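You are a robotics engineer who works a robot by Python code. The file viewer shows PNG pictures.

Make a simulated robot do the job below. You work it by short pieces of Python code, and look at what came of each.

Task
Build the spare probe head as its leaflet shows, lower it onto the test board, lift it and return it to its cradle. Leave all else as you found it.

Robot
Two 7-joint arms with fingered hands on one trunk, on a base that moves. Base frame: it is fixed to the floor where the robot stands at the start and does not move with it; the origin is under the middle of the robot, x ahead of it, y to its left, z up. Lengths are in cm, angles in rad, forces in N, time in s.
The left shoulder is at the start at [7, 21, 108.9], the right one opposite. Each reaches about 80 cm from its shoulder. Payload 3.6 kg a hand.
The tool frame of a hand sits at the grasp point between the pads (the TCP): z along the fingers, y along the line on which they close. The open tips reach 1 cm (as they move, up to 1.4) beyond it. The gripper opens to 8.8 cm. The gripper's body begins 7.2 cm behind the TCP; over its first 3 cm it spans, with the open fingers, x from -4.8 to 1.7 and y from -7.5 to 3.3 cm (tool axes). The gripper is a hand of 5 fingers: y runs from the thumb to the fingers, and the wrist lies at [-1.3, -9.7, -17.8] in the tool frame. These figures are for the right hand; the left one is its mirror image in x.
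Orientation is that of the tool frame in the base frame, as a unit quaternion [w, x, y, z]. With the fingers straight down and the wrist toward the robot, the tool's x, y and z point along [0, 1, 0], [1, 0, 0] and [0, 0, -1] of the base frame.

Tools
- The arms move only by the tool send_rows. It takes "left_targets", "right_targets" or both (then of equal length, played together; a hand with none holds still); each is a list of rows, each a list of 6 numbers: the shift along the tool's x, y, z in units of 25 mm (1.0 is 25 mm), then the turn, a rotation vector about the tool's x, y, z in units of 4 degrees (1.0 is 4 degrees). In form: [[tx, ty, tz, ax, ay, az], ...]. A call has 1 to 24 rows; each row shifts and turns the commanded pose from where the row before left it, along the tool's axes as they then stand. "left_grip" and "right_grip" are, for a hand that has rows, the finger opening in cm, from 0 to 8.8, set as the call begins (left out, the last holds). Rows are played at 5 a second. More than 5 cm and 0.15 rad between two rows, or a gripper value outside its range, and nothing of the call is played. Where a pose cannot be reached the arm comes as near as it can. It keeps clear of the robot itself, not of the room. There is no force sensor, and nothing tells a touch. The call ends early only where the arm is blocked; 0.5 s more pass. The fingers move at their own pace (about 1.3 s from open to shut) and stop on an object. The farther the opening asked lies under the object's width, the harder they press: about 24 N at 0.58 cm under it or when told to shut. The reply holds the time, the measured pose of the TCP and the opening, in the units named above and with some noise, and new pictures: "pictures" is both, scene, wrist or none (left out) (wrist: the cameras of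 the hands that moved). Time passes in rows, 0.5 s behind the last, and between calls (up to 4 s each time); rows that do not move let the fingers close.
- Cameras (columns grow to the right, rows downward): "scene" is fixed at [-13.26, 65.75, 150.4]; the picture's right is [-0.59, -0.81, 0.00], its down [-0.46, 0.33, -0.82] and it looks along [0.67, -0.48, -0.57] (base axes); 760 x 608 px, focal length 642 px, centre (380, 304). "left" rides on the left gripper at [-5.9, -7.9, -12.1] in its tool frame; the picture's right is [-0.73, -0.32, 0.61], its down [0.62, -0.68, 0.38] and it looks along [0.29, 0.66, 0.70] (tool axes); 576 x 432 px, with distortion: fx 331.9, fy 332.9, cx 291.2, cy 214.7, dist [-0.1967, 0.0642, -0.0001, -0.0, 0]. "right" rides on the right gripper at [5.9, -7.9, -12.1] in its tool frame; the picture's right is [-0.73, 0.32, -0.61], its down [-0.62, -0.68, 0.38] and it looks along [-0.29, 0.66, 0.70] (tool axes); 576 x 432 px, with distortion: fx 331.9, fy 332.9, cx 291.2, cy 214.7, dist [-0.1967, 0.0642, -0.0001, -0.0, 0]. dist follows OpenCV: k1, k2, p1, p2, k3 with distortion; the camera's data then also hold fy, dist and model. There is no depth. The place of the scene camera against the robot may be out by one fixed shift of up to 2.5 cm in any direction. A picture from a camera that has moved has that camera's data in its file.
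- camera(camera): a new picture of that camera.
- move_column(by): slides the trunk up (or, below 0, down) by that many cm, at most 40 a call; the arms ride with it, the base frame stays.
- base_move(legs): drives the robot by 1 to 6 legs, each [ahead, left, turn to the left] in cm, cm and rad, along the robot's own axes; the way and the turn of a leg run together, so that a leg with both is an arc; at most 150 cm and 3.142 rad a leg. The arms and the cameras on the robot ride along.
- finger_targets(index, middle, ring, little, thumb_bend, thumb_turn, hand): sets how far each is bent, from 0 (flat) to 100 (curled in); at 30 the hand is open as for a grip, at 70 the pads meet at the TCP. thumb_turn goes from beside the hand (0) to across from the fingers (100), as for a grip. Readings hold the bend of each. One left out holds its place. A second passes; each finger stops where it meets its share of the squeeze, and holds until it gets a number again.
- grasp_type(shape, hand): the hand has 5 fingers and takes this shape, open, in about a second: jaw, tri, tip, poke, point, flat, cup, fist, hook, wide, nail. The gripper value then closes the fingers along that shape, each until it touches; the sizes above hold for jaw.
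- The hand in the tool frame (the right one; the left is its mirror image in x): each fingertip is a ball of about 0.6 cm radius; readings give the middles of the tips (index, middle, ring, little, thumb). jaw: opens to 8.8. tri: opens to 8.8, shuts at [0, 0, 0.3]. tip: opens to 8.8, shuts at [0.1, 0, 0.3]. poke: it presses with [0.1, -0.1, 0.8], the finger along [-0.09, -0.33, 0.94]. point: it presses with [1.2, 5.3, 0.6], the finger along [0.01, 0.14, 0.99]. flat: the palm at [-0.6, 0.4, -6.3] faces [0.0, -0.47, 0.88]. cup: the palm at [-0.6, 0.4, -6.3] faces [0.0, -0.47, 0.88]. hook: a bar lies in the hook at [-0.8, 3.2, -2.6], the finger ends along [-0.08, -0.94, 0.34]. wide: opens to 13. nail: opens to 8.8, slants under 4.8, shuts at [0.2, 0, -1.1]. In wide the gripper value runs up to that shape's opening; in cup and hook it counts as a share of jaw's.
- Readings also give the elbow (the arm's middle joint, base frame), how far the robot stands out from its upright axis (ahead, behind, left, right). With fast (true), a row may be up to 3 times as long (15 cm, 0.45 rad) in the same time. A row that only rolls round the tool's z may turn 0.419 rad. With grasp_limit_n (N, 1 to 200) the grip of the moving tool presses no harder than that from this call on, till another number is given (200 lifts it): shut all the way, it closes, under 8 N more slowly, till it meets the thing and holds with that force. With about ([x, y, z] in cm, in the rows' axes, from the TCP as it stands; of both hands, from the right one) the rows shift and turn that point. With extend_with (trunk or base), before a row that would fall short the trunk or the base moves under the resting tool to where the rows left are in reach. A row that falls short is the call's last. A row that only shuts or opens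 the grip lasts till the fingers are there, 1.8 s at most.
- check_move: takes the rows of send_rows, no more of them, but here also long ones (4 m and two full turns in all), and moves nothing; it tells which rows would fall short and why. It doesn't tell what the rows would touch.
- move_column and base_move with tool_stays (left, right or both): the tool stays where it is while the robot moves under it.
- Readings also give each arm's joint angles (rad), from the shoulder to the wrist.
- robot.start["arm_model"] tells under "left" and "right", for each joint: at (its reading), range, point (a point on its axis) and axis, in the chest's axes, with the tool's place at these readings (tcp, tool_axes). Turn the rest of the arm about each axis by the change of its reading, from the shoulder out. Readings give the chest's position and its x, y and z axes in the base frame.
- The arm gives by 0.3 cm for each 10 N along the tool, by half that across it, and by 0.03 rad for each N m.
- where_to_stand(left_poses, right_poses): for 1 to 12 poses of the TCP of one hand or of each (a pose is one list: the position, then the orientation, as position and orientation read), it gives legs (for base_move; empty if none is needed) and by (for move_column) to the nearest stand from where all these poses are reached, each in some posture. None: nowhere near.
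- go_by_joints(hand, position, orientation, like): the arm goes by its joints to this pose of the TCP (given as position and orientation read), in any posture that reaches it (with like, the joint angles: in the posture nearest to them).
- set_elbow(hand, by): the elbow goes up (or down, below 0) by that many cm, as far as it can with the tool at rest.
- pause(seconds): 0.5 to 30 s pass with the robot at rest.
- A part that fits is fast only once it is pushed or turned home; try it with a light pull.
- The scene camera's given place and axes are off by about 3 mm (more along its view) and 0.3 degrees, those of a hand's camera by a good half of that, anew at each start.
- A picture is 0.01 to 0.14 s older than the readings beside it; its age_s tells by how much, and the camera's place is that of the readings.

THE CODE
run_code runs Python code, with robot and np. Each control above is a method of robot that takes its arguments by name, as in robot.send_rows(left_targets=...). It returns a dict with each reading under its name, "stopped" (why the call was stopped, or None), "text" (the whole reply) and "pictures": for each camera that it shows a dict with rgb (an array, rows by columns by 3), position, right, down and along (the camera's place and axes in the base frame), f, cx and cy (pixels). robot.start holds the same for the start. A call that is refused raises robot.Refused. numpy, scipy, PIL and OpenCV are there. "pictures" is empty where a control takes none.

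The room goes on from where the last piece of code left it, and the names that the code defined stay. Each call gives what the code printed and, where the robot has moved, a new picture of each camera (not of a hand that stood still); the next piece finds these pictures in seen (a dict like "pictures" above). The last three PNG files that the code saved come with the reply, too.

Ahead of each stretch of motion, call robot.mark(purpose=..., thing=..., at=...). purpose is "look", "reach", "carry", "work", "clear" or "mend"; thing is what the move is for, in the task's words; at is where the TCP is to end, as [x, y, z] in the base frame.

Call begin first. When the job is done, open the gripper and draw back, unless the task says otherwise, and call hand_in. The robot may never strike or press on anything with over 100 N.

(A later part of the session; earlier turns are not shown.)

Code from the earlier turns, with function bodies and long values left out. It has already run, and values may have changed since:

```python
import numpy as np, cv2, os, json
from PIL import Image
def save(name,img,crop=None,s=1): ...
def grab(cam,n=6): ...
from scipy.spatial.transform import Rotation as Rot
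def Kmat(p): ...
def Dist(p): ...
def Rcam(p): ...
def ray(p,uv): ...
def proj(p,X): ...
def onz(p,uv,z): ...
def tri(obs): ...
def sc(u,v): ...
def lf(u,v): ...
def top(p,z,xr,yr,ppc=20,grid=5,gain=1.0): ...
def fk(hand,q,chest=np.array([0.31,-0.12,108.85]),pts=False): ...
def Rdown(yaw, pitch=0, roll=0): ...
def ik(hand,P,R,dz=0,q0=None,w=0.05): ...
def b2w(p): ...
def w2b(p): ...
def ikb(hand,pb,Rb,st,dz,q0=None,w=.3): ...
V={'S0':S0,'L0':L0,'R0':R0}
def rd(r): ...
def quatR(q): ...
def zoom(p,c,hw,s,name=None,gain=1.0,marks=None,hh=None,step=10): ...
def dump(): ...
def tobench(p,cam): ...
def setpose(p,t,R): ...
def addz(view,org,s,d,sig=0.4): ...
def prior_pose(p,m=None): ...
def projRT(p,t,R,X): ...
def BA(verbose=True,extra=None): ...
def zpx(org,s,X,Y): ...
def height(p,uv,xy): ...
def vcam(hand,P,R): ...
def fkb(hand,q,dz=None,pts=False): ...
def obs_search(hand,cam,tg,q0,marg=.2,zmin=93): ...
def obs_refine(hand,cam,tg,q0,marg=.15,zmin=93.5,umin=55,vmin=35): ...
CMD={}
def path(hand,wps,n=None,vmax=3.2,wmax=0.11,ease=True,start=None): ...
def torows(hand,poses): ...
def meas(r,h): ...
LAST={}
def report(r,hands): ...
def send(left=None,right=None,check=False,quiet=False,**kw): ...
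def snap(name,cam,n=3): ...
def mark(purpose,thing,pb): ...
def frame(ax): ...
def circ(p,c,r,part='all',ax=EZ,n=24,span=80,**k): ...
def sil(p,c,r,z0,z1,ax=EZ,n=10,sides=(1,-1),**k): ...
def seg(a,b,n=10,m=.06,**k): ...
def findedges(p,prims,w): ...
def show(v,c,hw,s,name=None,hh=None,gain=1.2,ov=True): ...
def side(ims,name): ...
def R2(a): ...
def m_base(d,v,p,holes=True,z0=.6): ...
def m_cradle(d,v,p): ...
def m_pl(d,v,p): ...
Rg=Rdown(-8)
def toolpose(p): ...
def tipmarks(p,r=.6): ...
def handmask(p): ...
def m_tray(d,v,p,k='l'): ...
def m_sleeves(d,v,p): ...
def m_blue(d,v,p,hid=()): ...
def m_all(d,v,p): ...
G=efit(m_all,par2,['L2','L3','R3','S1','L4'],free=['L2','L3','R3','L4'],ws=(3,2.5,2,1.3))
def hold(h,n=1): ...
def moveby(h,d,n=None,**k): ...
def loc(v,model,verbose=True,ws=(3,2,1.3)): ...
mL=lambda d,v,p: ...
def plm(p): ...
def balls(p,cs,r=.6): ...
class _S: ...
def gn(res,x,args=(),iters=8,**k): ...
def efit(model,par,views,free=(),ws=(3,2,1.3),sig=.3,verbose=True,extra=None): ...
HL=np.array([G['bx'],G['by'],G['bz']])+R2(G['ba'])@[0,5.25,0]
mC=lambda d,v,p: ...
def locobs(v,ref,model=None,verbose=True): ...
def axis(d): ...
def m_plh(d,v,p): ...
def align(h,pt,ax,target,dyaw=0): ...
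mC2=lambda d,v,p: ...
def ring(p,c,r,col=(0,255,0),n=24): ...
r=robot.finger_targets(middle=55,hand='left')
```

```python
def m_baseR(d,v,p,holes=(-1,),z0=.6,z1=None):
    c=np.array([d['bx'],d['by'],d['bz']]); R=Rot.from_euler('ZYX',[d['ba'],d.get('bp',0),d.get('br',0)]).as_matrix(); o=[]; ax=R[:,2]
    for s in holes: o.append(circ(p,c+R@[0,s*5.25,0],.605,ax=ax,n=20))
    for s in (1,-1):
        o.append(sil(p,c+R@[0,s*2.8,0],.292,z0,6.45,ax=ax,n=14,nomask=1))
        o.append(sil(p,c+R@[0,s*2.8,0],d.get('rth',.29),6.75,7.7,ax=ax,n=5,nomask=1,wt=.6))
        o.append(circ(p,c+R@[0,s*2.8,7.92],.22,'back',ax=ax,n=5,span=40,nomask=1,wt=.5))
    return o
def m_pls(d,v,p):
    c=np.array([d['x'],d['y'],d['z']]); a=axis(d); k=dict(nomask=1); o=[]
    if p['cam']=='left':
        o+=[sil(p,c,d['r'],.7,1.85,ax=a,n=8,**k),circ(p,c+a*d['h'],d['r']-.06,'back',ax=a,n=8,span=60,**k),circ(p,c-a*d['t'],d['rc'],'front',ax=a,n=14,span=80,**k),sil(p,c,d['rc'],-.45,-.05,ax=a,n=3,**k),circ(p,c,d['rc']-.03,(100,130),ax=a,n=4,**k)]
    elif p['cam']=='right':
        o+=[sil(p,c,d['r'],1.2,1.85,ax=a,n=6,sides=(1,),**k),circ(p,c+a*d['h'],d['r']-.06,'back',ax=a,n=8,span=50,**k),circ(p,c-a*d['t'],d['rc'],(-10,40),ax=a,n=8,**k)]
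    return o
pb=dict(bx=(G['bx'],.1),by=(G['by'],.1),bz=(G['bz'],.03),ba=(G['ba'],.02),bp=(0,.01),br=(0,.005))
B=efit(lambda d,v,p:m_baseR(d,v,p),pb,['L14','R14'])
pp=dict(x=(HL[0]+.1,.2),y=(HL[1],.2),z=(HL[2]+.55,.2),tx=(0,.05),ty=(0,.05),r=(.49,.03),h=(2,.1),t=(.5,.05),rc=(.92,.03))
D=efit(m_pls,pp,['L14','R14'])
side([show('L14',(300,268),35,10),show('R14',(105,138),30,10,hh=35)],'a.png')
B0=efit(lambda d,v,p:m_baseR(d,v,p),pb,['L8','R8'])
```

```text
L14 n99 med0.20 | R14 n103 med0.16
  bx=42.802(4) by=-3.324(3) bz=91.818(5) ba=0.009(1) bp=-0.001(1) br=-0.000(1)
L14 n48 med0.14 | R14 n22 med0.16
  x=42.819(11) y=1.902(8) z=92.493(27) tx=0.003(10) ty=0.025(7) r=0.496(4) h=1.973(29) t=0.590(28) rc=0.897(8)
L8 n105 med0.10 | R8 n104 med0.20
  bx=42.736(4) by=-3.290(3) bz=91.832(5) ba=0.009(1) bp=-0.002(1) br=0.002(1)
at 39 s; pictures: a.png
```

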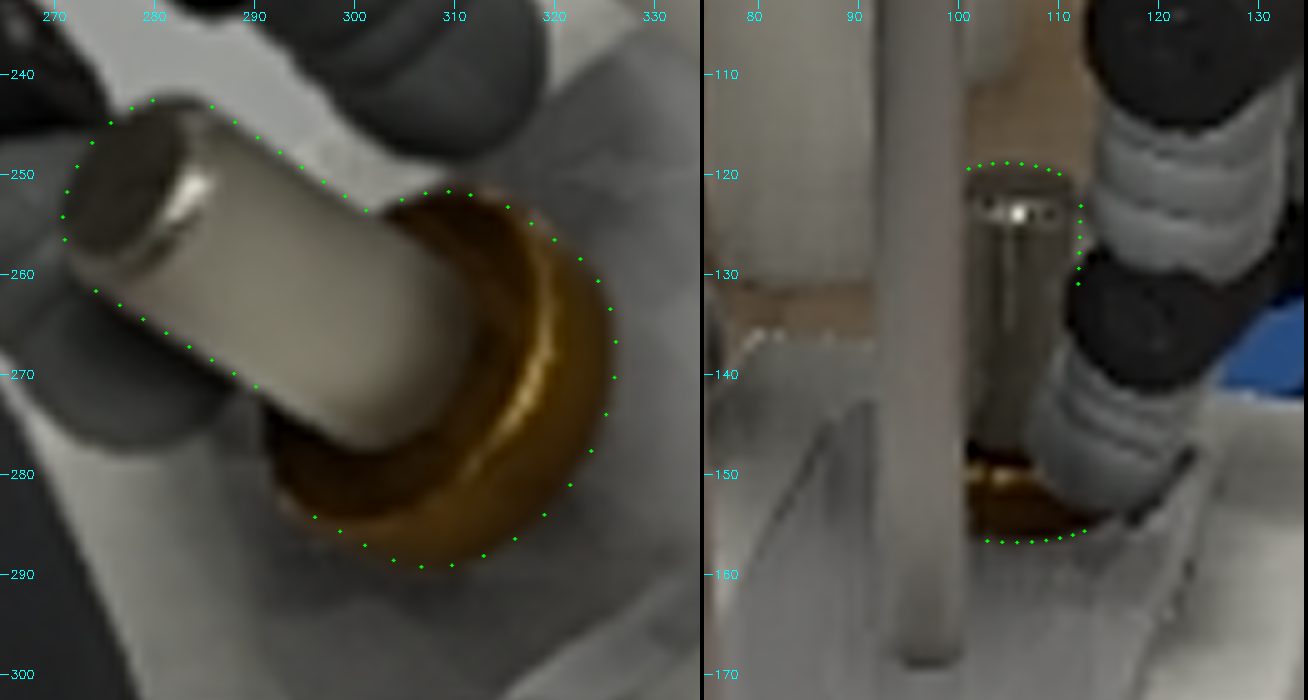

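```python
mark('reach','second plunger of the probe head',[37.03,21.64,94.0])
r=send(path('left',[np.array([42.2,2.2,96.8]),([39,11,99],Rg),([37.03,21.64,98.5],Rg)],n=13))
r=robot.grasp_type(shape='tip',hand='left'); LAST.update(rd(r)); print(r['left_fingertips'],r['left_bend'])
r=send(path('left',[np.array([37.03,21.64,96.3])],n=4),left_grip=2.2); print(r['left_fingertips'],r['left_bend'])
p=snap('L15','left'); snap('R15','right'); snap('S15','scene')
mT=lambda d,v,p:m_cradle(d,v,p)+m_tray(d,v,p)+m_blue(d,v,p)+m_sleeves(d,v,p)
P,R=loc('L15',mT); locobs('R15','R8',lambda d,v,p:m_cradle(d,v,p)+m_tray(d,v,p))
side([zoom(p,(315,285),55,7,gain=1.4,marks=tipmarks(p)+[(proj(p,[[37.03,21.64,94.55],[37.03,21.64,92.6]]),(255,0,0))]),zoom(V['R15'],(105,135),30,10,hh=35,gain=1.3,marks=[ring(V['R15'],HL,.92)])],'a.png')
```

```text
left cmd [37.03 21.64 98.5 ] err [ 0.081  0.195 -0.06 ] rot mrad [-2. -1. -1.] w 2.55 mg 0.16 j4 chest z 125.14
[[-0.01, 4.79, 0.22], [0.84, -0.3, -3.76], [2.1, -0.67, -4.81], [3.04, -0.65, -5.36], [-0.04, -4.92, 0.23]] [31.0, 91.0, 96.0, 98.0, 33.0, 98.0]
left cmd [37.03 21.64 96.3 ] err [-0.003  0.046 -0.1  ] rot mrad [-2. -1. -1.] w 2.32 mg 0.18 j4 chest z 125.14
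[[-0.09, 1.3, 0.17], [0.68, -0.3, -3.99], [2.13, -0.57, -4.72], [3.02, -0.74, -5.15], [-0.06, -1.62, 0.19]] [64.0, 93.0, 95.0, 97.0, 60.0, 100.0]
L15 n205 med0.10
   L15 dpose [-0.023  0.177  0.038] [-1.4  2.3 -2.1]
   tool [37.06  21.654 96.2  ] -cmd [ 0.03   0.014 -0.1  ] [-2.2  1.  -2. ]
R15 n94 med0.18
   R15 dpose [-0.007  0.073  0.038] [-0.6  0.4 -0.3]
   tool [ 53.766 -12.579  95.189] -cmd [-0.324  0.127  0.175] [-4.4 -1.5  0.2]
at 45 s; pictures: scene, left, a.png
```

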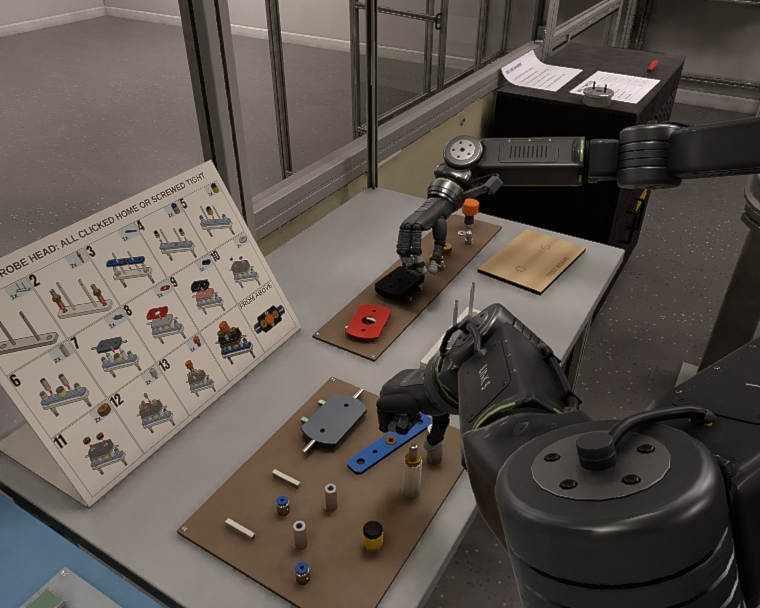

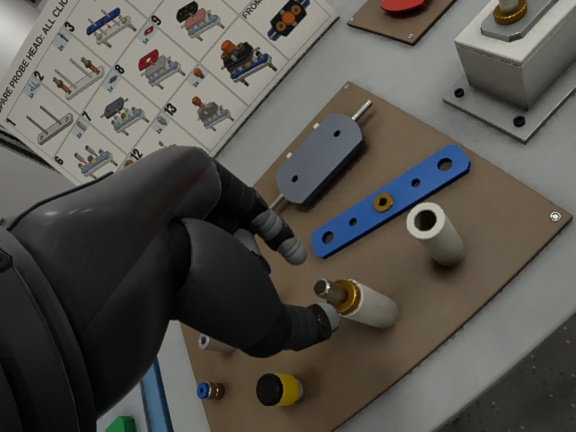

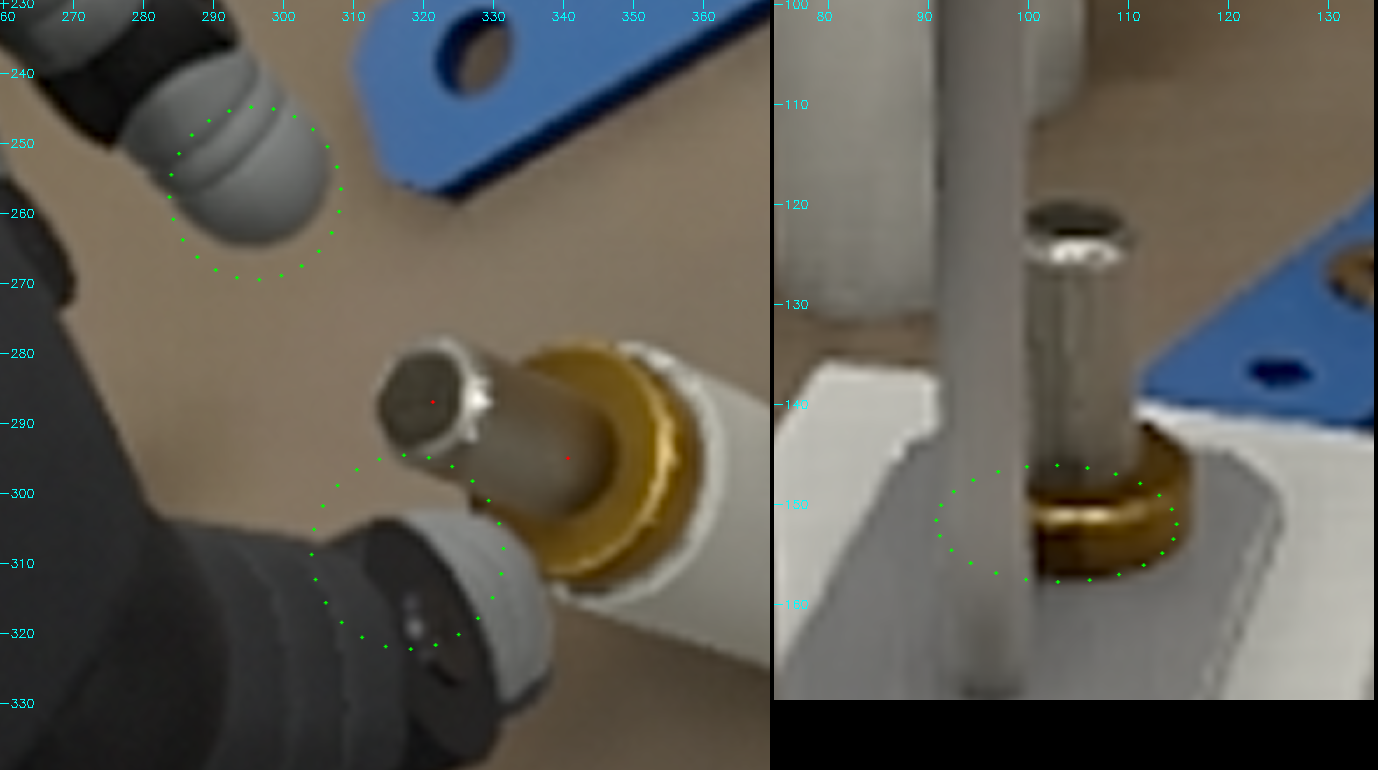

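```python
def m_pl2(d,v,p):
    c=np.array([d['x'],d['y'],d['z']]); a=axis(d); k=dict(nomask=1)
    return [sil(p,c,.495,.8,1.85,ax=a,n=8,**k),circ(p,c+a*1.97,.435,'back',ax=a,n=8,span=60,**k),circ(p,c-a*.58,.9,(-30,70),ax=a,n=10,**k),circ(p,c,.88,(80,130),ax=a,n=5,**k)]
D=efit(m_pl2,dict(x=(37.03,.1),y=(21.64,.1),z=(92.62,.02),tx=(0,.005),ty=(0,.005)),['L15'],ws=(3,2,1.3))
def toolpt(p,uv,z):
    P,R=toolpose(p); d=ray(p,uv)[0]@R; o=(p['position']-P)@R; return o+d*(z-o[2])/d[2]
print(toolpt(p,(295,253.5),.2),toolpt(p,(324,316),.2))
tgt=np.array([D['x'],D['y'],93.9])-(P-CMD['left'][0])*[1,1,0]+Rg@[0.0,0.1,0]
r=send(path('left',[tgt],n=4))
r=send(hold('left'),left_grip=0,grasp_limit_n=10); print(r['left_fingertips'],r['left_bend'])
p=snap('L16','left'); snap('R16','right'); snap('S16','scene')
side([zoom(p,(305,275),45,8,gain=1.5),zoom(V['R16'],(98,55),35,10,gain=1.4),zoom(V['S16'],(412,445),30,10,gain=1.4)],'a.png')
```

```text
L15 n38 med0.18
  x=37.017(12) y=21.636(7) z=92.620(19) tx=-0.001(4) ty=0.001(4)
[-0.105  1.533  0.2  ] [-0.184 -2.088  0.2  ]
left cmd [37.086 21.609 93.9  ] err [ 0.089  0.016 -0.02 ] rot mrad [-2. -1. -4.] w 2.29 mg 0.22 j4 chest z 125.14
left cmd [37.086 21.609 93.9  ] err [ 0.075  0.01  -0.02 ] rot mrad [-2. -1. -1.] w 0.59 mg 0.23 j4 chest z 125.14
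[[-0.12, 0.95, 0.34], [0.7, -0.33, -4.46], [2.18, -0.58, -5.1], [2.97, -0.65, -5.51], [-0.01, -0.79, 0.35]] [66.0, 97.0, 98.0, 99.0, 68.0, 100.0]
at 48 s; pictures: scene, left
```

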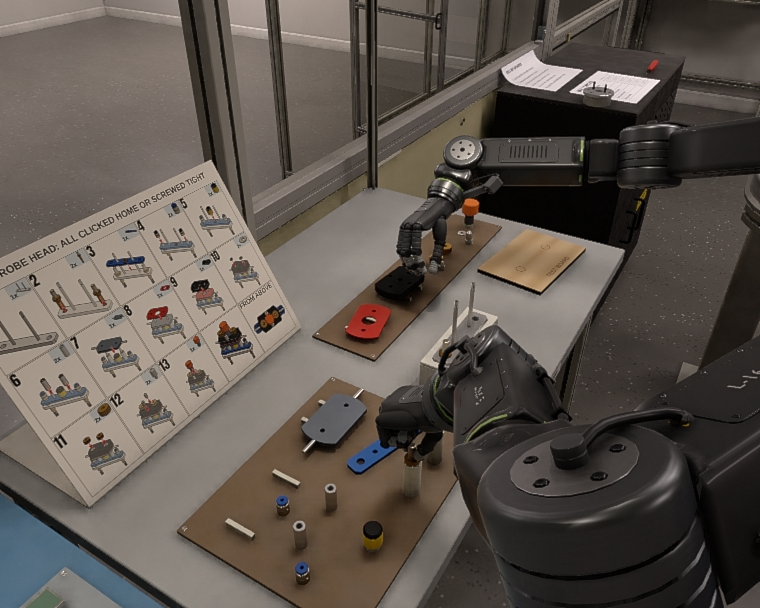

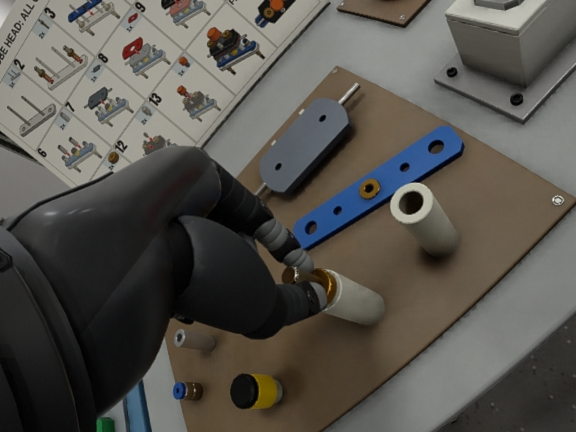

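```python
side([zoom(p,(305,275),45,8,gain=1.5),zoom(V['R16'],(98,55),35,10,gain=1.4),zoom(V['S16'],(412,445),30,10,gain=1.4)],'b.png')
P,R=loc('L16',mT); print((np.array([37.02,21.64,93.6])-P)@R)
```

```text
L16 n199 med0.16
   L16 dpose [ 0.06   0.091 -0.065] [-3.5  3.  -1.8]
   tool [37.192 21.639 93.721] -cmd [ 0.106  0.03  -0.179] [-3.1  1.1 -2.7]
[-0.023 -0.171  0.121]
at 48 s; pictures: none, as the robot has not moved
```

View /workdir/runs/start0/b.png

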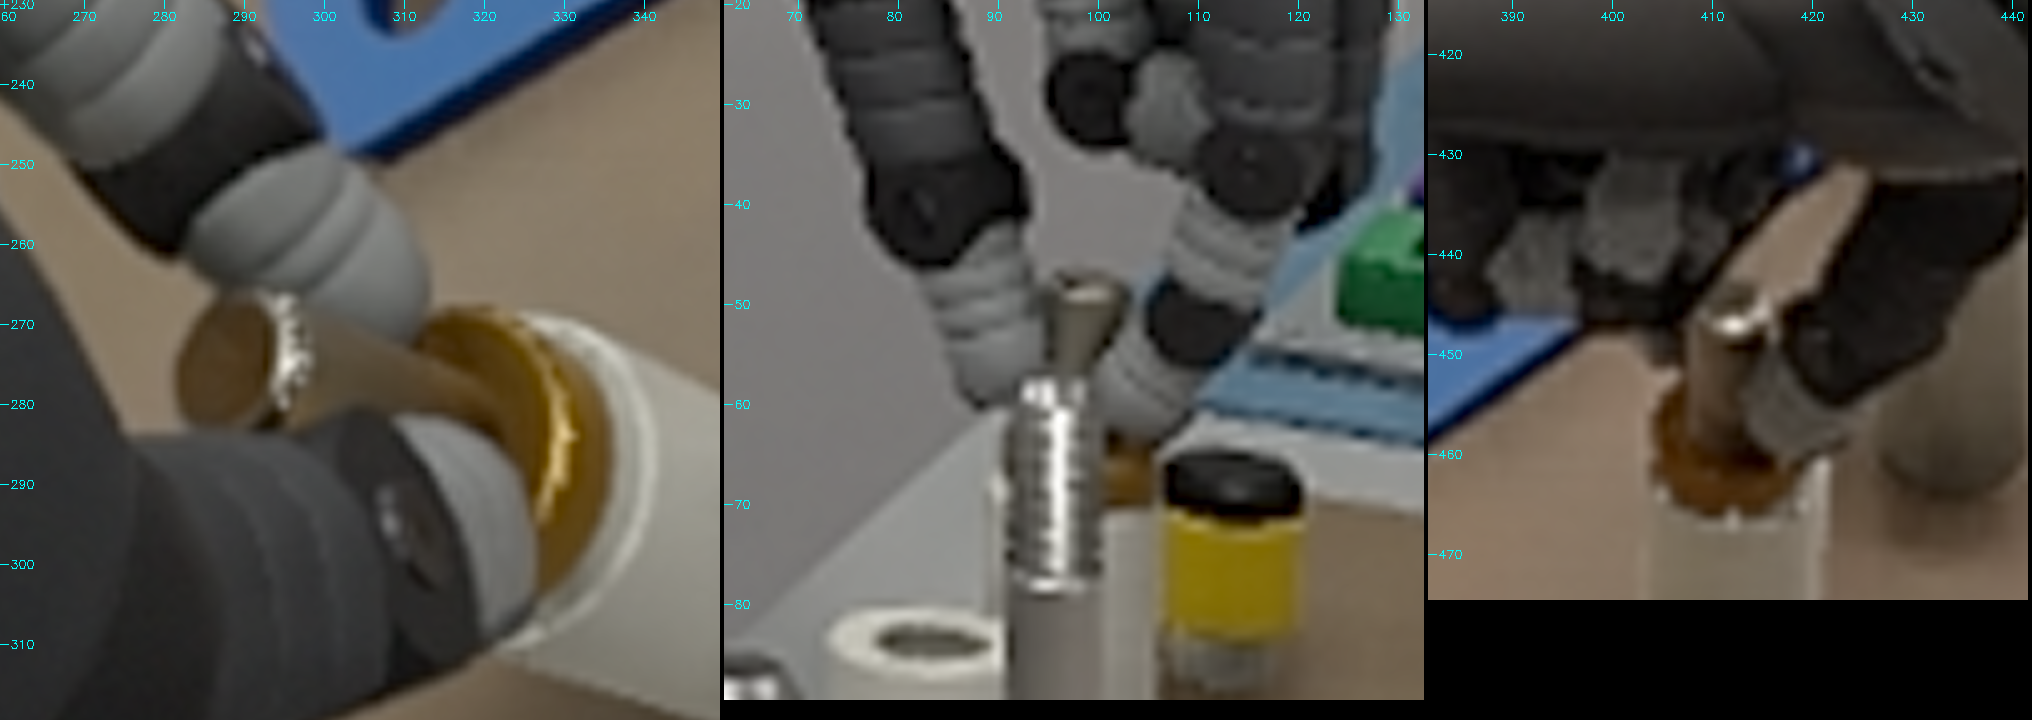

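```python
def side(ims,name):
    h=max(i.shape[0] for i in ims); im=Image.fromarray(np.hstack([np.pad(i,((0,h-i.shape[0]),(0,4),(0,0))) for i in ims]))
    if im.width>1900: im=im.resize((1900,int(im.height*1900/im.width)),Image.LANCZOS)
    im.save(name)
mO=lambda d,v,p:m_cradle(d,v,p)+m_tray(d,v,p)
locobs('R16','R15',mO)
for nm,ob in dict(index=[('L16',(301,261.5)),('R16',(104.5,58.3))],thumb=[('L16',(312,294)),('R16',(90.5,55.3)),('S16',(417.5,455))],stem=[('L16',(288,275)),('R16',(98.3,48)),('S16',(412,445))]).items():
    X,e=tri([(V[v],uv) for v,uv in ob]); print(nm,X,(X-P)@R,e)
```

```text
R16 n92 med0.18
   R16 dpose [-0.002  0.007  0.012] [-0.2 -0.   0.1]
   tool [ 53.763 -12.574  95.199] -cmd [-0.326  0.132  0.186] [-4.6 -1.5  0.3]
index [37.959 21.223 93.609] [-0.302  0.818  0.113] [array([0.8, 0.4]), array([ 0.3, -0.2])]
thumb [36.25  21.712 93.505] [-0.061 -0.943  0.217] [array([0.5, 1.7]), array([1.1, 0.1]), array([ 0.7, -0.4])]
stem [37.104 21.702 94.616] [ 0.047 -0.097 -0.895] [array([1.7, 0.9]), array([ 0.7, -0.4]), array([ 0.1, -0. ])]
at 48 s; pictures: none, as the robot has not moved
```

```python
r=robot.finger_targets(ring=30,little=30,hand='left'); LAST.update(rd(r)); print(r['left_fingertips'],r['left_bend']); report(r,['left'])
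mark('carry','second plunger to the right hole of the base plate',[42.85,-8.57,93.7])
r=send(moveby('left',[-.1,0,2.5],n=4)); print(r['left_fingertips'],r['left_bend'])
p=snap('L17','left'); snap('R17','right'); snap('S17','scene')
side([zoom(p,(315,280),45,7,gain=1.5),zoom(V['R17'],(98,45),40,8,gain=1.4),zoom(V['S17'],(412,440),30,10,gain=1.4)],'a.png')
```

```text
[[-0.12, 0.95, 0.34], [0.73, -0.32, -4.66], [2.3, -0.46, -4.06], [3.11, -0.71, -4.5], [0.02, -0.97, 0.19]] [67.0, 99.0, 90.0, 91.0, 68.0, 100.0]
left cmd [37.086 21.609 93.9  ] err [ 0.083  0.029 -0.03 ] rot mrad [-2. -1. -1.] w 0.31 mg 0.23 j4 chest z 125.14
left cmd [36.986 21.609 96.4  ] err [ 0.016  0.174 -0.15 ] rot mrad [-2. -1. -1.] w 0.31 mg 0.18 j4 chest z 125.14
[[-0.12, 0.95, 0.34], [0.73, -0.32, -4.66], [2.27, -0.35, -3.94], [3.17, -0.65, -4.37], [0.02, -0.97, 0.19]] [67.0, 99.0, 89.0, 90.0, 68.0, 100.0]
at 50 s; pictures: scene, left, a.png
```

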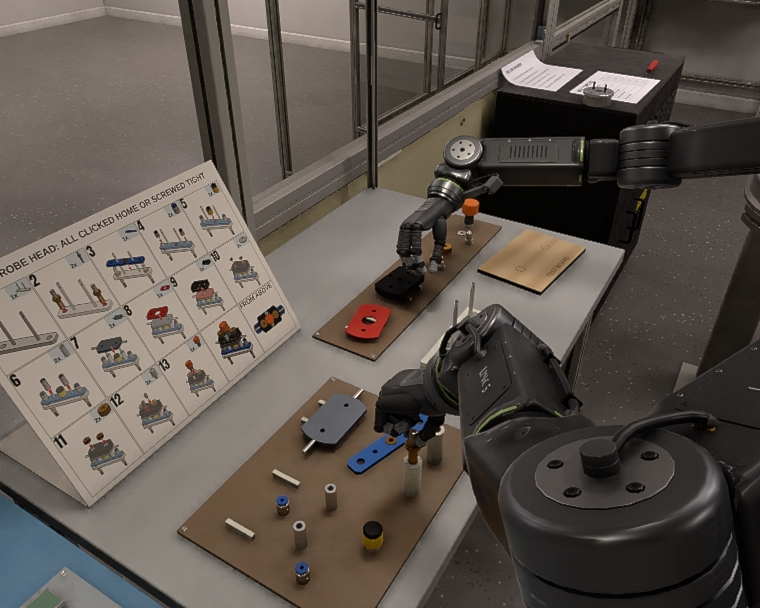

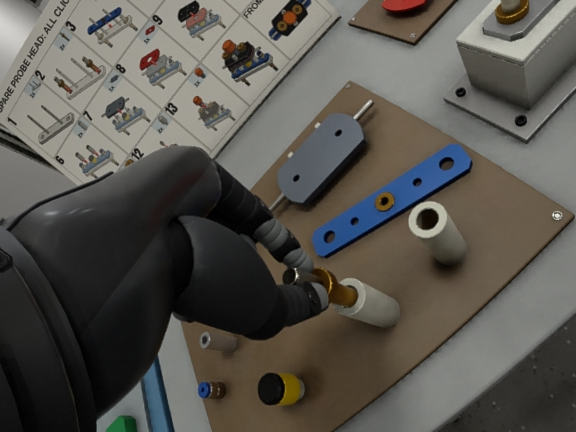

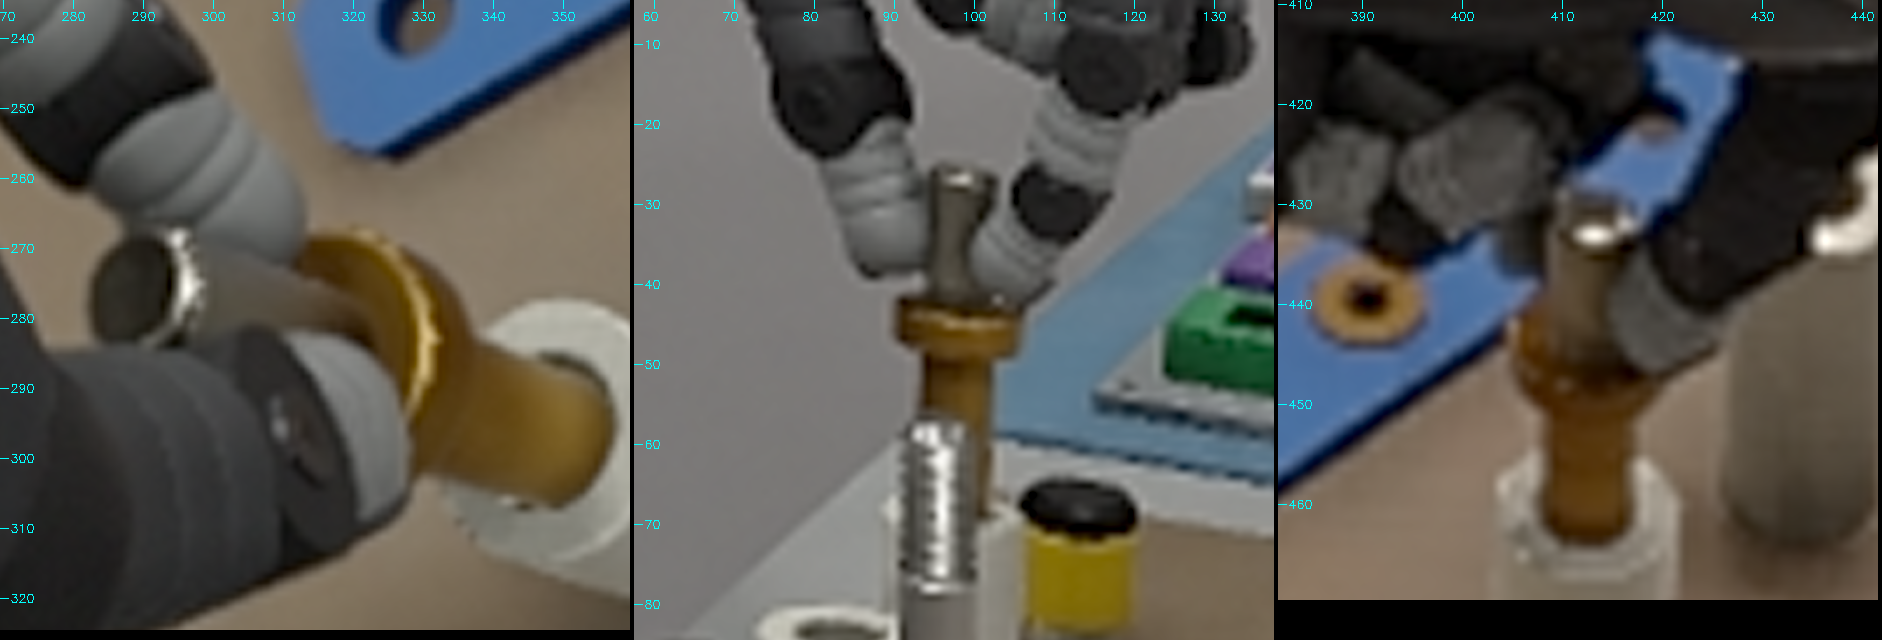

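```python
r=robot.finger_targets(ring=25,little=25,hand='left'); LAST.update(rd(r)); print(r['text'])
```

```text
time: 51.7
left_position: [25.83, 34.3, 96.25]
left_orientation: [0.001, 0.612, 0.791, 0.0]
left_gripper_width: 0.31
left_shape: fingers
left_bend: [67.0, 99.0, 82.0, 83.0, 68.0, 100.0]
left_fingertips: [[-0.12, 0.95, 0.34], [0.73, -0.32, -4.66], [2.29, 0.11, -2.79], [3.2, -0.24, -3.54], [0.02, -0.97, 0.19]]
left_joint angles: [1.674, 1.25, -2.115, 2.332, 0.606, -0.946, 1.302]
left_elbow: [-6.57, 48.85, 124.86]
right_position: [54.51, 9.15, 95.09]
right_orientation: [-0.22, 0.015, 0.966, 0.133]
right_gripper_width: 0.87
right_shape: jaw
right_bend: [66.0, 65.0, 65.0, 65.0, 66.0, 100.0]
right_fingertips: [[0.45, 1.05, 0.29], [-0.97, 1.09, 0.42], [-2.28, 1.16, -0.01], [-3.61, 1.29, -0.99], [-0.04, -1.2, 0.32]]
right_joint angles: [1.068, 0.459, -1.059, 0.826, 2.066, -1.225, -0.953]
right_elbow: [38.19, -21.15, 112.43]
trunk travel left (down, up): [-78.5, 15.5]
robot x, y, heading: [-4.42, -4.26, 0.398]
stands out: [67.1, 26.7, 56.4, 39.5]
chest position: [-4.39, -3.87, 125.14]
chest axes: [[0.9211, 0.3894, -0.0029], [-0.3894, 0.9211, -0.0005], [0.0025, 0.0016, 1.0]]
at 52 s; pictures: scene
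```

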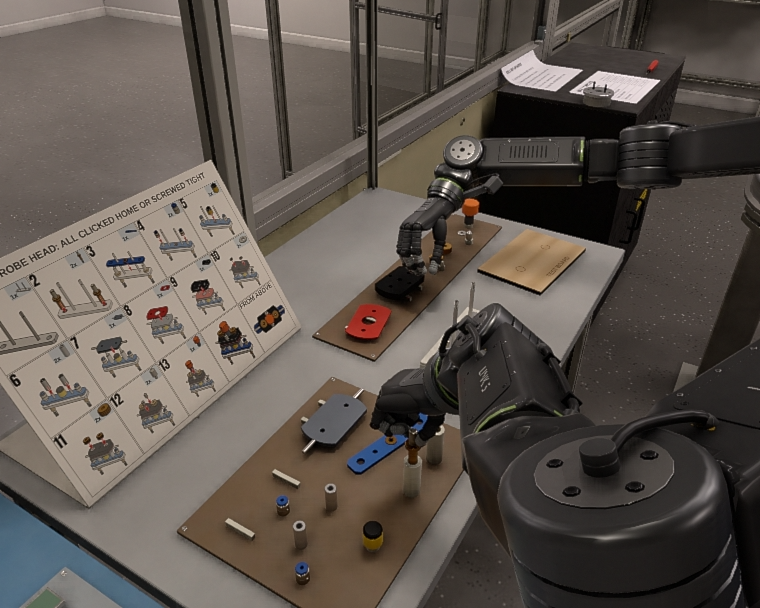

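```python
for i in range(4):
    r=robot.finger_targets(ring=45,little=45,hand='left'); LAST.update(rd(r)); print(r['time'],r['left_bend'],r['left_fingertips'])
    if max(r['left_bend'][2:4])<60: break
```

```text
52.8 [67.0, 99.0, 75.0, 79.0, 68.0, 100.0] [[-0.12, 0.95, 0.34], [0.73, -0.32, -4.66], [2.18, 0.87, -1.85], [3.23, 0.23, -2.78], [0.02, -0.97, 0.19]]
53.8 [67.0, 99.0, 69.0, 76.0, 68.0, 100.0] [[-0.12, 0.95, 0.34], [0.73, -0.32, -4.66], [2.22, 1.75, -1.25], [3.1, 0.33, -2.38], [0.02, -0.97, 0.19]]
54.7 [67.0, 99.0, 63.0, 75.0, 68.0, 100.0] [[-0.12, 0.95, 0.34], [0.73, -0.32, -4.66], [2.26, 2.03, -0.92], [3.08, 0.54, -2.21], [0.02, -0.97, 0.19]]
55.7 [67.0, 99.0, 57.0, 73.0, 68.0, 100.0] [[-0.12, 0.95, 0.34], [0.73, -0.32, -4.66], [2.3, 2.32, -0.49], [3.23, 0.78, -1.89], [0.02, -0.97, 0.19]]
at 56 s; pictures: scene
```

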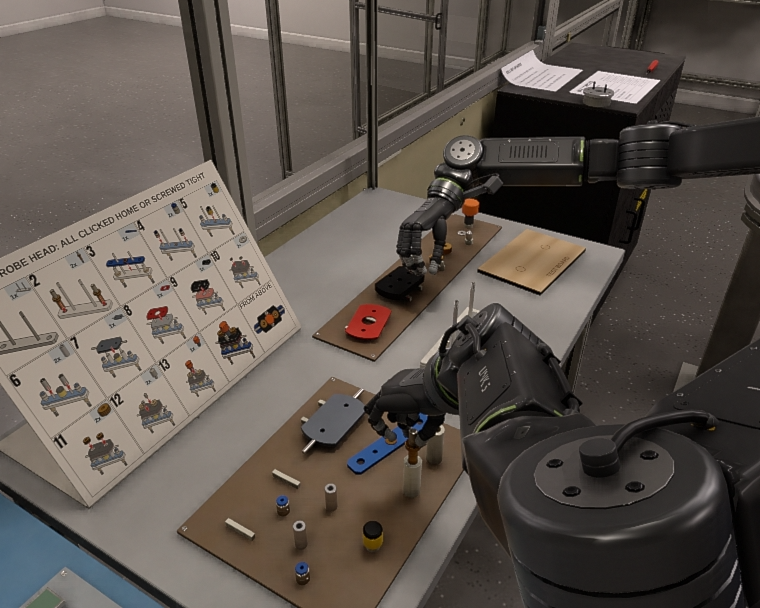

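```python
R15=Rdown(-15)
pl=path('left',[np.array([37.0,21.6,100.4])],n=4,ease=False)
pl+=path('left',[([37.3,18,102.8],Rg),([38,4,103.8],R15),([40,-6.5,103.6],R15),([42.7,-8.55,102.3],R15),([42.9,-8.6,99.9],R15)],n=18,start=pl[-1])
send(pl,check=True)
r=send(pl); print(r['left_fingertips'],r['left_bend'])
snap('L18','left'); snap('R18','right'); snap('S18','scene')
mK=lambda d,v,p:m_cradle(d,v,p)+m_tray(d,v,p)
P,R=loc('L18',lambda d,v,p:m_cradle(d,v,p)+m_tray(d,v,p)); locobs('R18','R8',mO)
side([zoom(V['L18'],(335,285),60,6,gain=1.2),zoom(V['R18'],(70,160),70,4,hh=120,gain=1.3),zoom(V['S18'],(475,300),30,10,hh=40,gain=1.2)],'a.png')
```

```text
every row is in reach
left fingertips at the last pose, as now bent (base frame): [[43.8, 8.6, 99.6], [42.5, 9.2, 104.6], [44.9, 11.2, 100.4], [43.2, 11.9, 101.8], [42.0, 8.5, 99.7]]
left cmd [42.9 -8.6 99.9] err [0.168 0.042 0.03 ] rot mrad [-0.  0. -1.] w 0.29 mg 0.25 j6 chest z 124.76
[[-0.12, 0.95, 0.34], [0.73, -0.32, -4.66], [2.32, 2.51, -0.5], [3.13, 0.83, -1.72], [0.02, -0.97, 0.19]] [67.0, 99.0, 56.0, 73.0, 68.0, 100.0]
L18 n53 med0.11
   L18 dpose [ 0.116  0.01  -0.053] [-1.5  1.7  0.6]
   tool [43.015 -8.584 99.905] -cmd [0.115 0.016 0.005] [-1.1  0.9 -1.3]
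R18 n68 med0.22
   R18 dpose [-0.009 -0.044  0.039] [-0.9 -0.8 -0.4]
   tool [ 53.778 -12.699  95.193] -cmd [-0.312  0.006  0.18 ] [-4.7 -2.7  0.2]
at 61 s; pictures: scene, left, a.png
```

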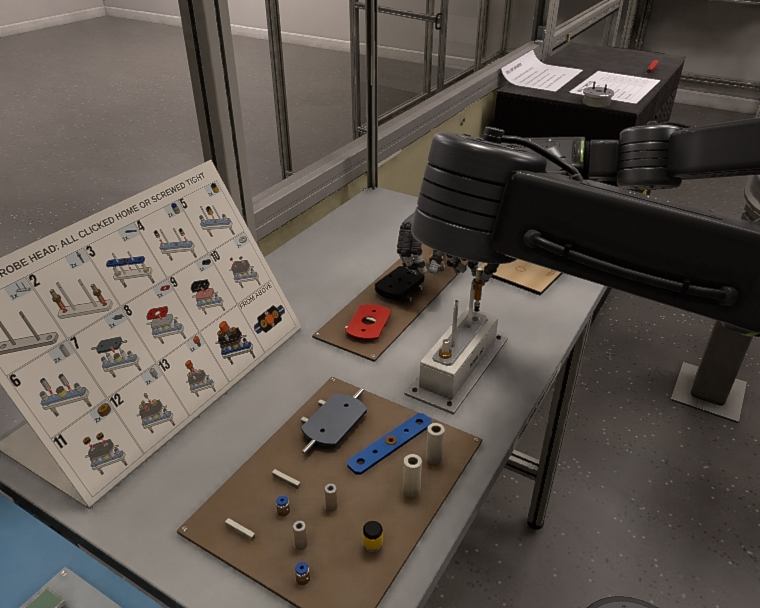

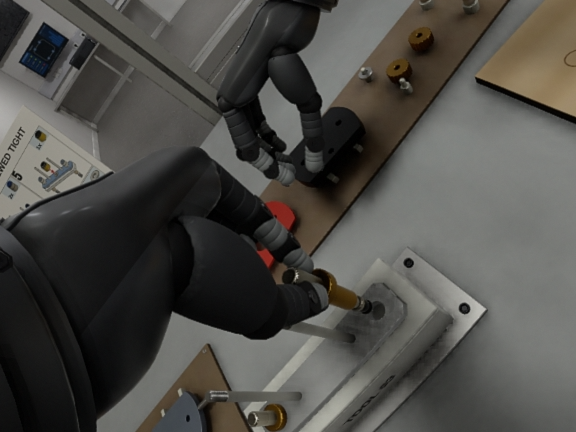

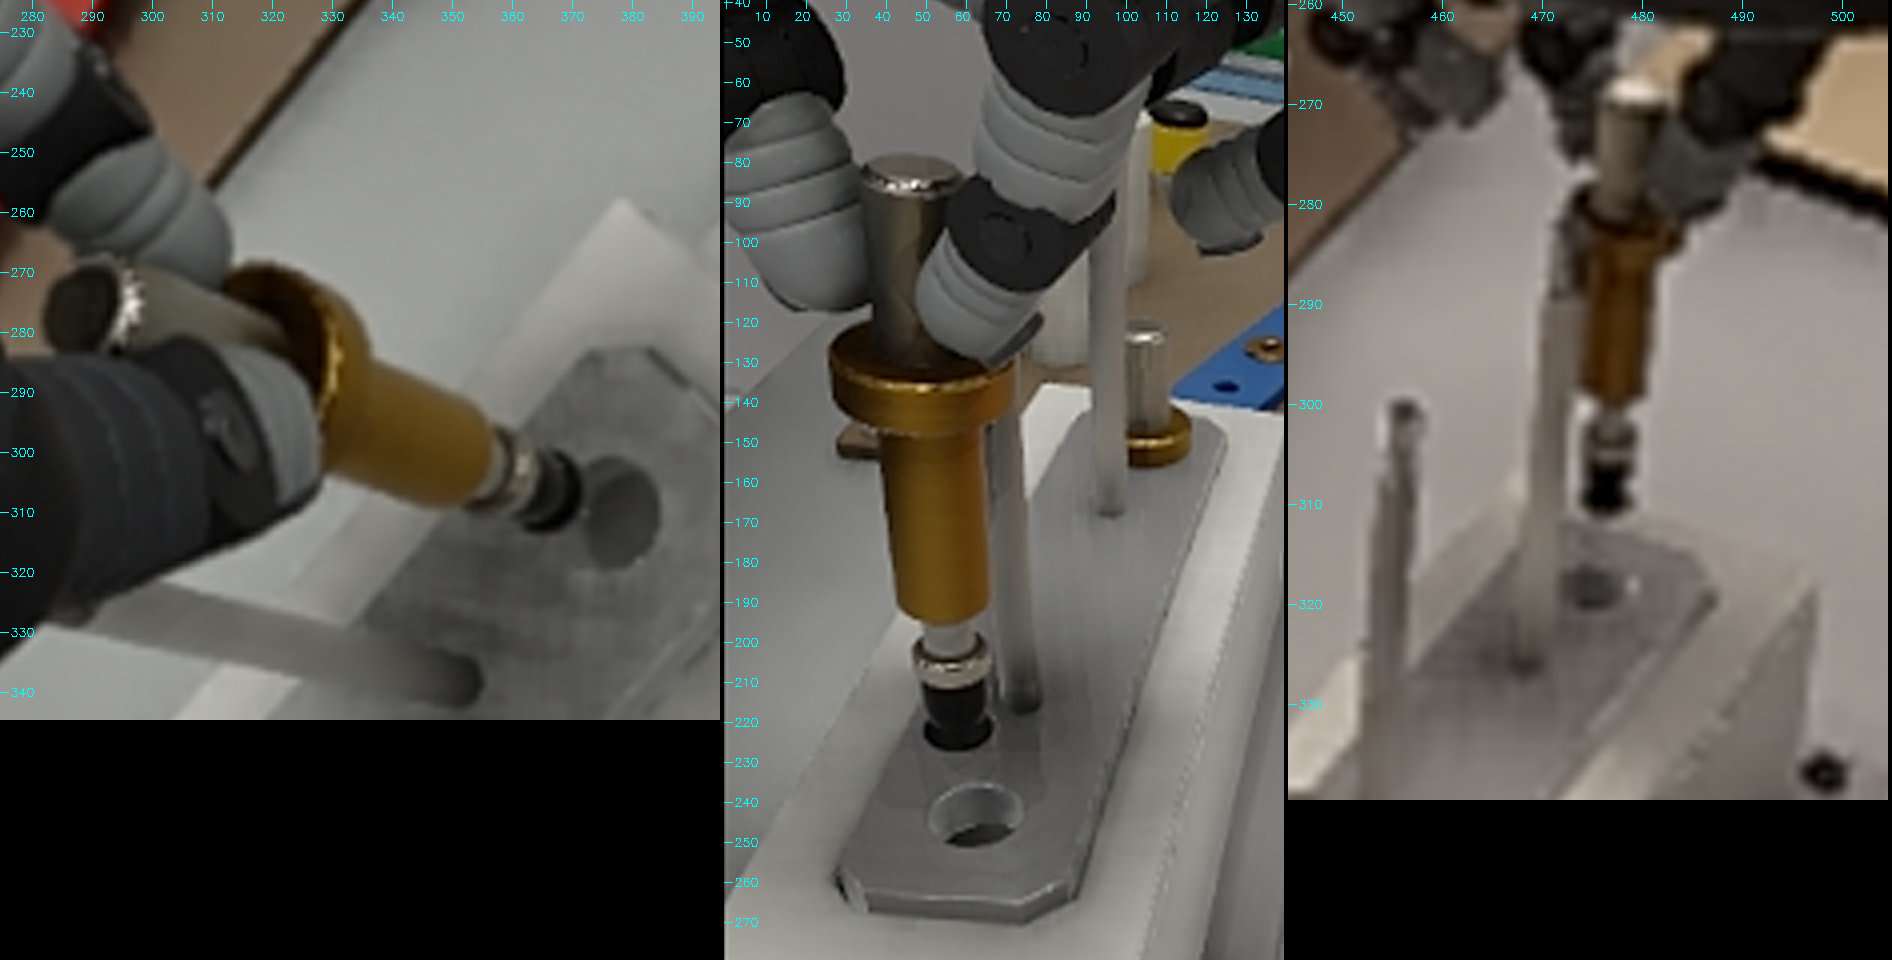

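```python
HALF=set()
pb=dict(bx=(42.80,.05),by=(-3.32,.05),bz=(91.825,.01),ba=(.009,.01))
def m_plh(d,v,p):
    c=np.array([d['x'],d['y'],d['z']]); a=axis(d); k=dict(nomask=1); o=[]
    sd=(1,) if v in HALF else (1,-1)
    o.append(sil(p,c,d['rb'],-d['lb']+.1,-1.5,ax=a,n=10,sides=sd,**k))
    o.append(circ(p,c-a*d['lb'],d['rb']-.02,'front' if v not in HALF else (10,70),ax=a,n=7,span=60,**k))
    o.append(circ(p,c-a*d['lt'],d['rt'],'front' if v not in HALF else (30,80),ax=a,n=9,span=80,**k))
    o.append(sil(p,c,d['rc'],-.5,-.1,ax=a,n=4,sides=(1,) if p['cam']=='left' else sd,**k))
    if p['cam']=='left': o.append(circ(p,c-a*.58,d['rc']-.02,(40,80),ax=a,n=4,**k))
    if p['cam']=='right': o.append(circ(p,c-a*.58,d['rc']-.02,(0,60) if v in HALF else (-70,70),ax=a,n=7,**k))
    return o
pp=dict(x=(42.85,.2),y=(-8.55,.2),z=(98.75,.2),tx=(0,.05),ty=(0,.05),rb=(.54,.02),lb=(3.3,.1),lt=(5.4,.1),rt=(.42,.02),rc=(.92,.02)); pp.update(pb)
for k in G:
    if k not in pp: pp[k]=(G[k],0)
D=efit(lambda d,v,p:m_plh(d,v,p)+m_baseR(d,v,p)+(mO(d,v,p) if v[0]!='S' else []),pp,['L18','R18'],free=['L18','R18'],ws=(4,2.5,1.3))
def bpt(B,y,z=0): return np.array([B['bx'],B['by'],B['bz']+z])+R2(B['ba'])@[0,y,0]
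a=axis(D); c=np.array([D['x'],D['y'],D['z']]); H=bpt(D,-5.25); print('hole',H,'tip-hole',c-a*D['lt']-H,'collar-hole',c-H)
side([show('L18',(335,295),55,7),show('R18',(65,190),45,6,hh=80)],'a.png')
```

```text
L18 n184 med0.13 | R18 n199 med0.21
  x=42.911(10) y=-8.523(13) z=98.829(16) tx=0.019(2) ty=0.012(2) rb=0.537(2) lb=3.342(14) lt=5.437(19) rt=0.419(8) rc=0.928(4) bx=42.799(8) by=-3.347(10) bz=91.837(8) ba=0.008(1)
   L18 dpose [ 0.104 -0.012 -0.134] [-0.6  0.3  0.4]
   R18 dpose [ 0.003 -0.043  0.032] [-0.8 -0.3 -0.5]
hole [42.839 -8.597 91.837] tip-hole [-0.031  0.008  1.557] collar-hole [0.072 0.074 6.993]
at 61 s; pictures: a.png
```

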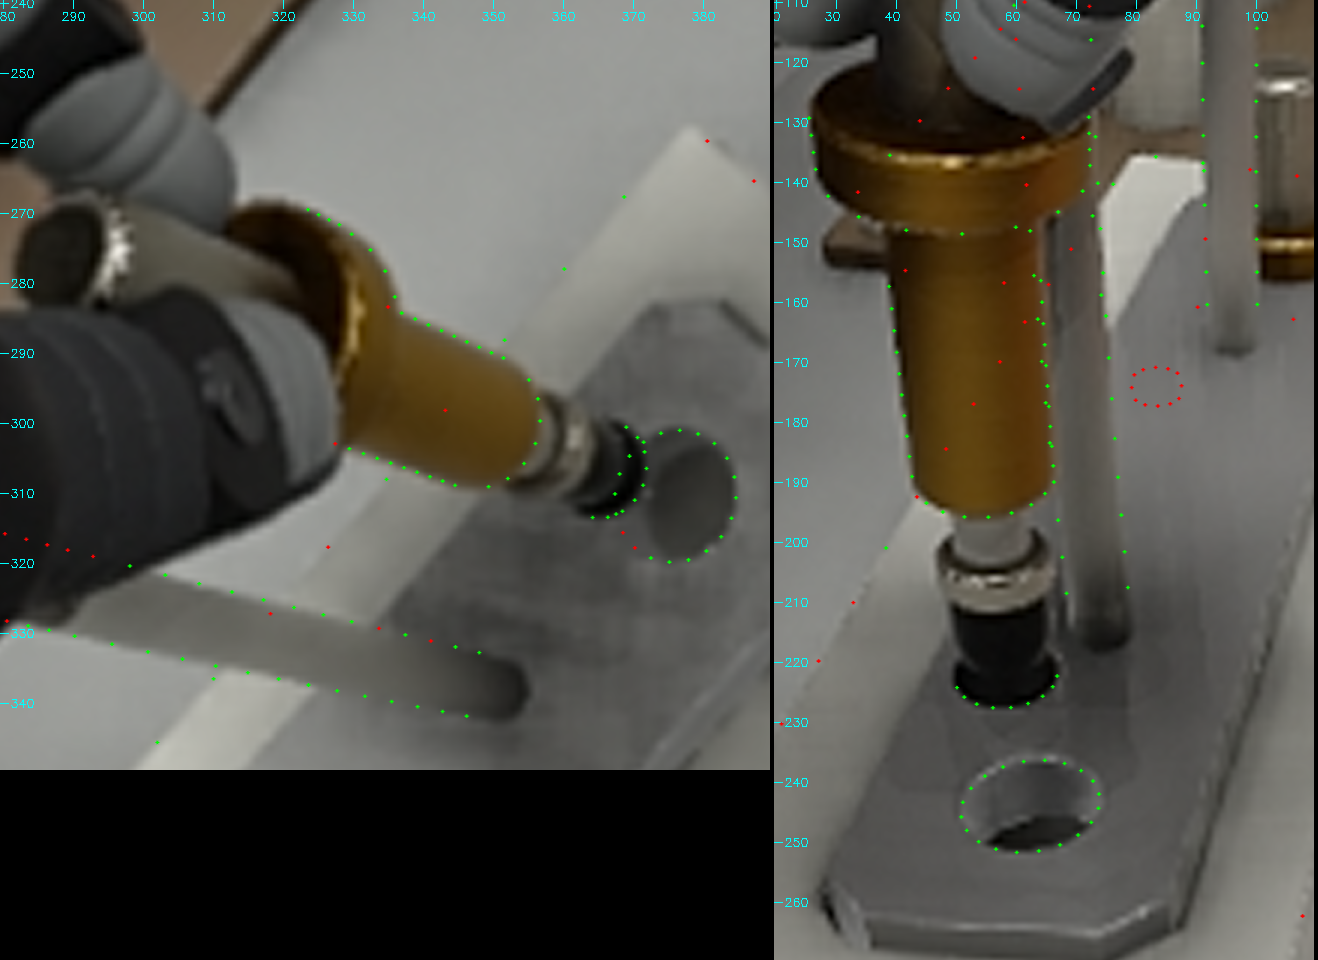

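```python
T1=align('left',c-a*D['lt'],a,H+[0,0,.5])
pl=path('left',[T1],n=2,ease=False); pl+=path('left',[T1[0]-[0,0,4.3]],n=7,start=T1)
r=send(pl); print(r['left_fingertips'])
snap('L19','left'); snap('R19','right'); snap('S19','scene')
P,R=loc('L19',mO); locobs('R19','R18',mO)
side([zoom(V['L19'],(320,290),60,5,gain=1.2),zoom(V['R19'],(80,140),80,3,hh=140,gain=1.4),zoom(V['S19'],(470,305),35,9,hh=40,gain=1.4)],'a.png')
```

```text
left cmd [42.808 -8.687 94.543] err [-0.034  0.045 -0.063] rot mrad [-1.  5. -1.] w 0.28 mg 0.28 j6 chest z 124.91
[[-0.12, 0.95, 0.34], [0.73, -0.32, -4.66], [2.32, 2.51, -0.5], [3.13, 0.83, -1.72], [0.02, -0.97, 0.19]]
L19 n38 med0.07
   L19 dpose [ 0.178 -0.001 -0.043] [-0.3 -0.5 -0.9]
   tool [42.819 -8.631 94.484] -cmd [ 0.011  0.056 -0.058] [-2.3  5.8 -1. ]
R19 n63 med0.20
   R19 dpose [ 0.009 -0.031  0.009] [0.6 0.1 0.2]
   tool [ 53.791 -12.721  95.199] -cmd [-0.298 -0.016  0.186] [-4.  -2.1  0.2]
at 64 s; pictures: scene, left, a.png
```

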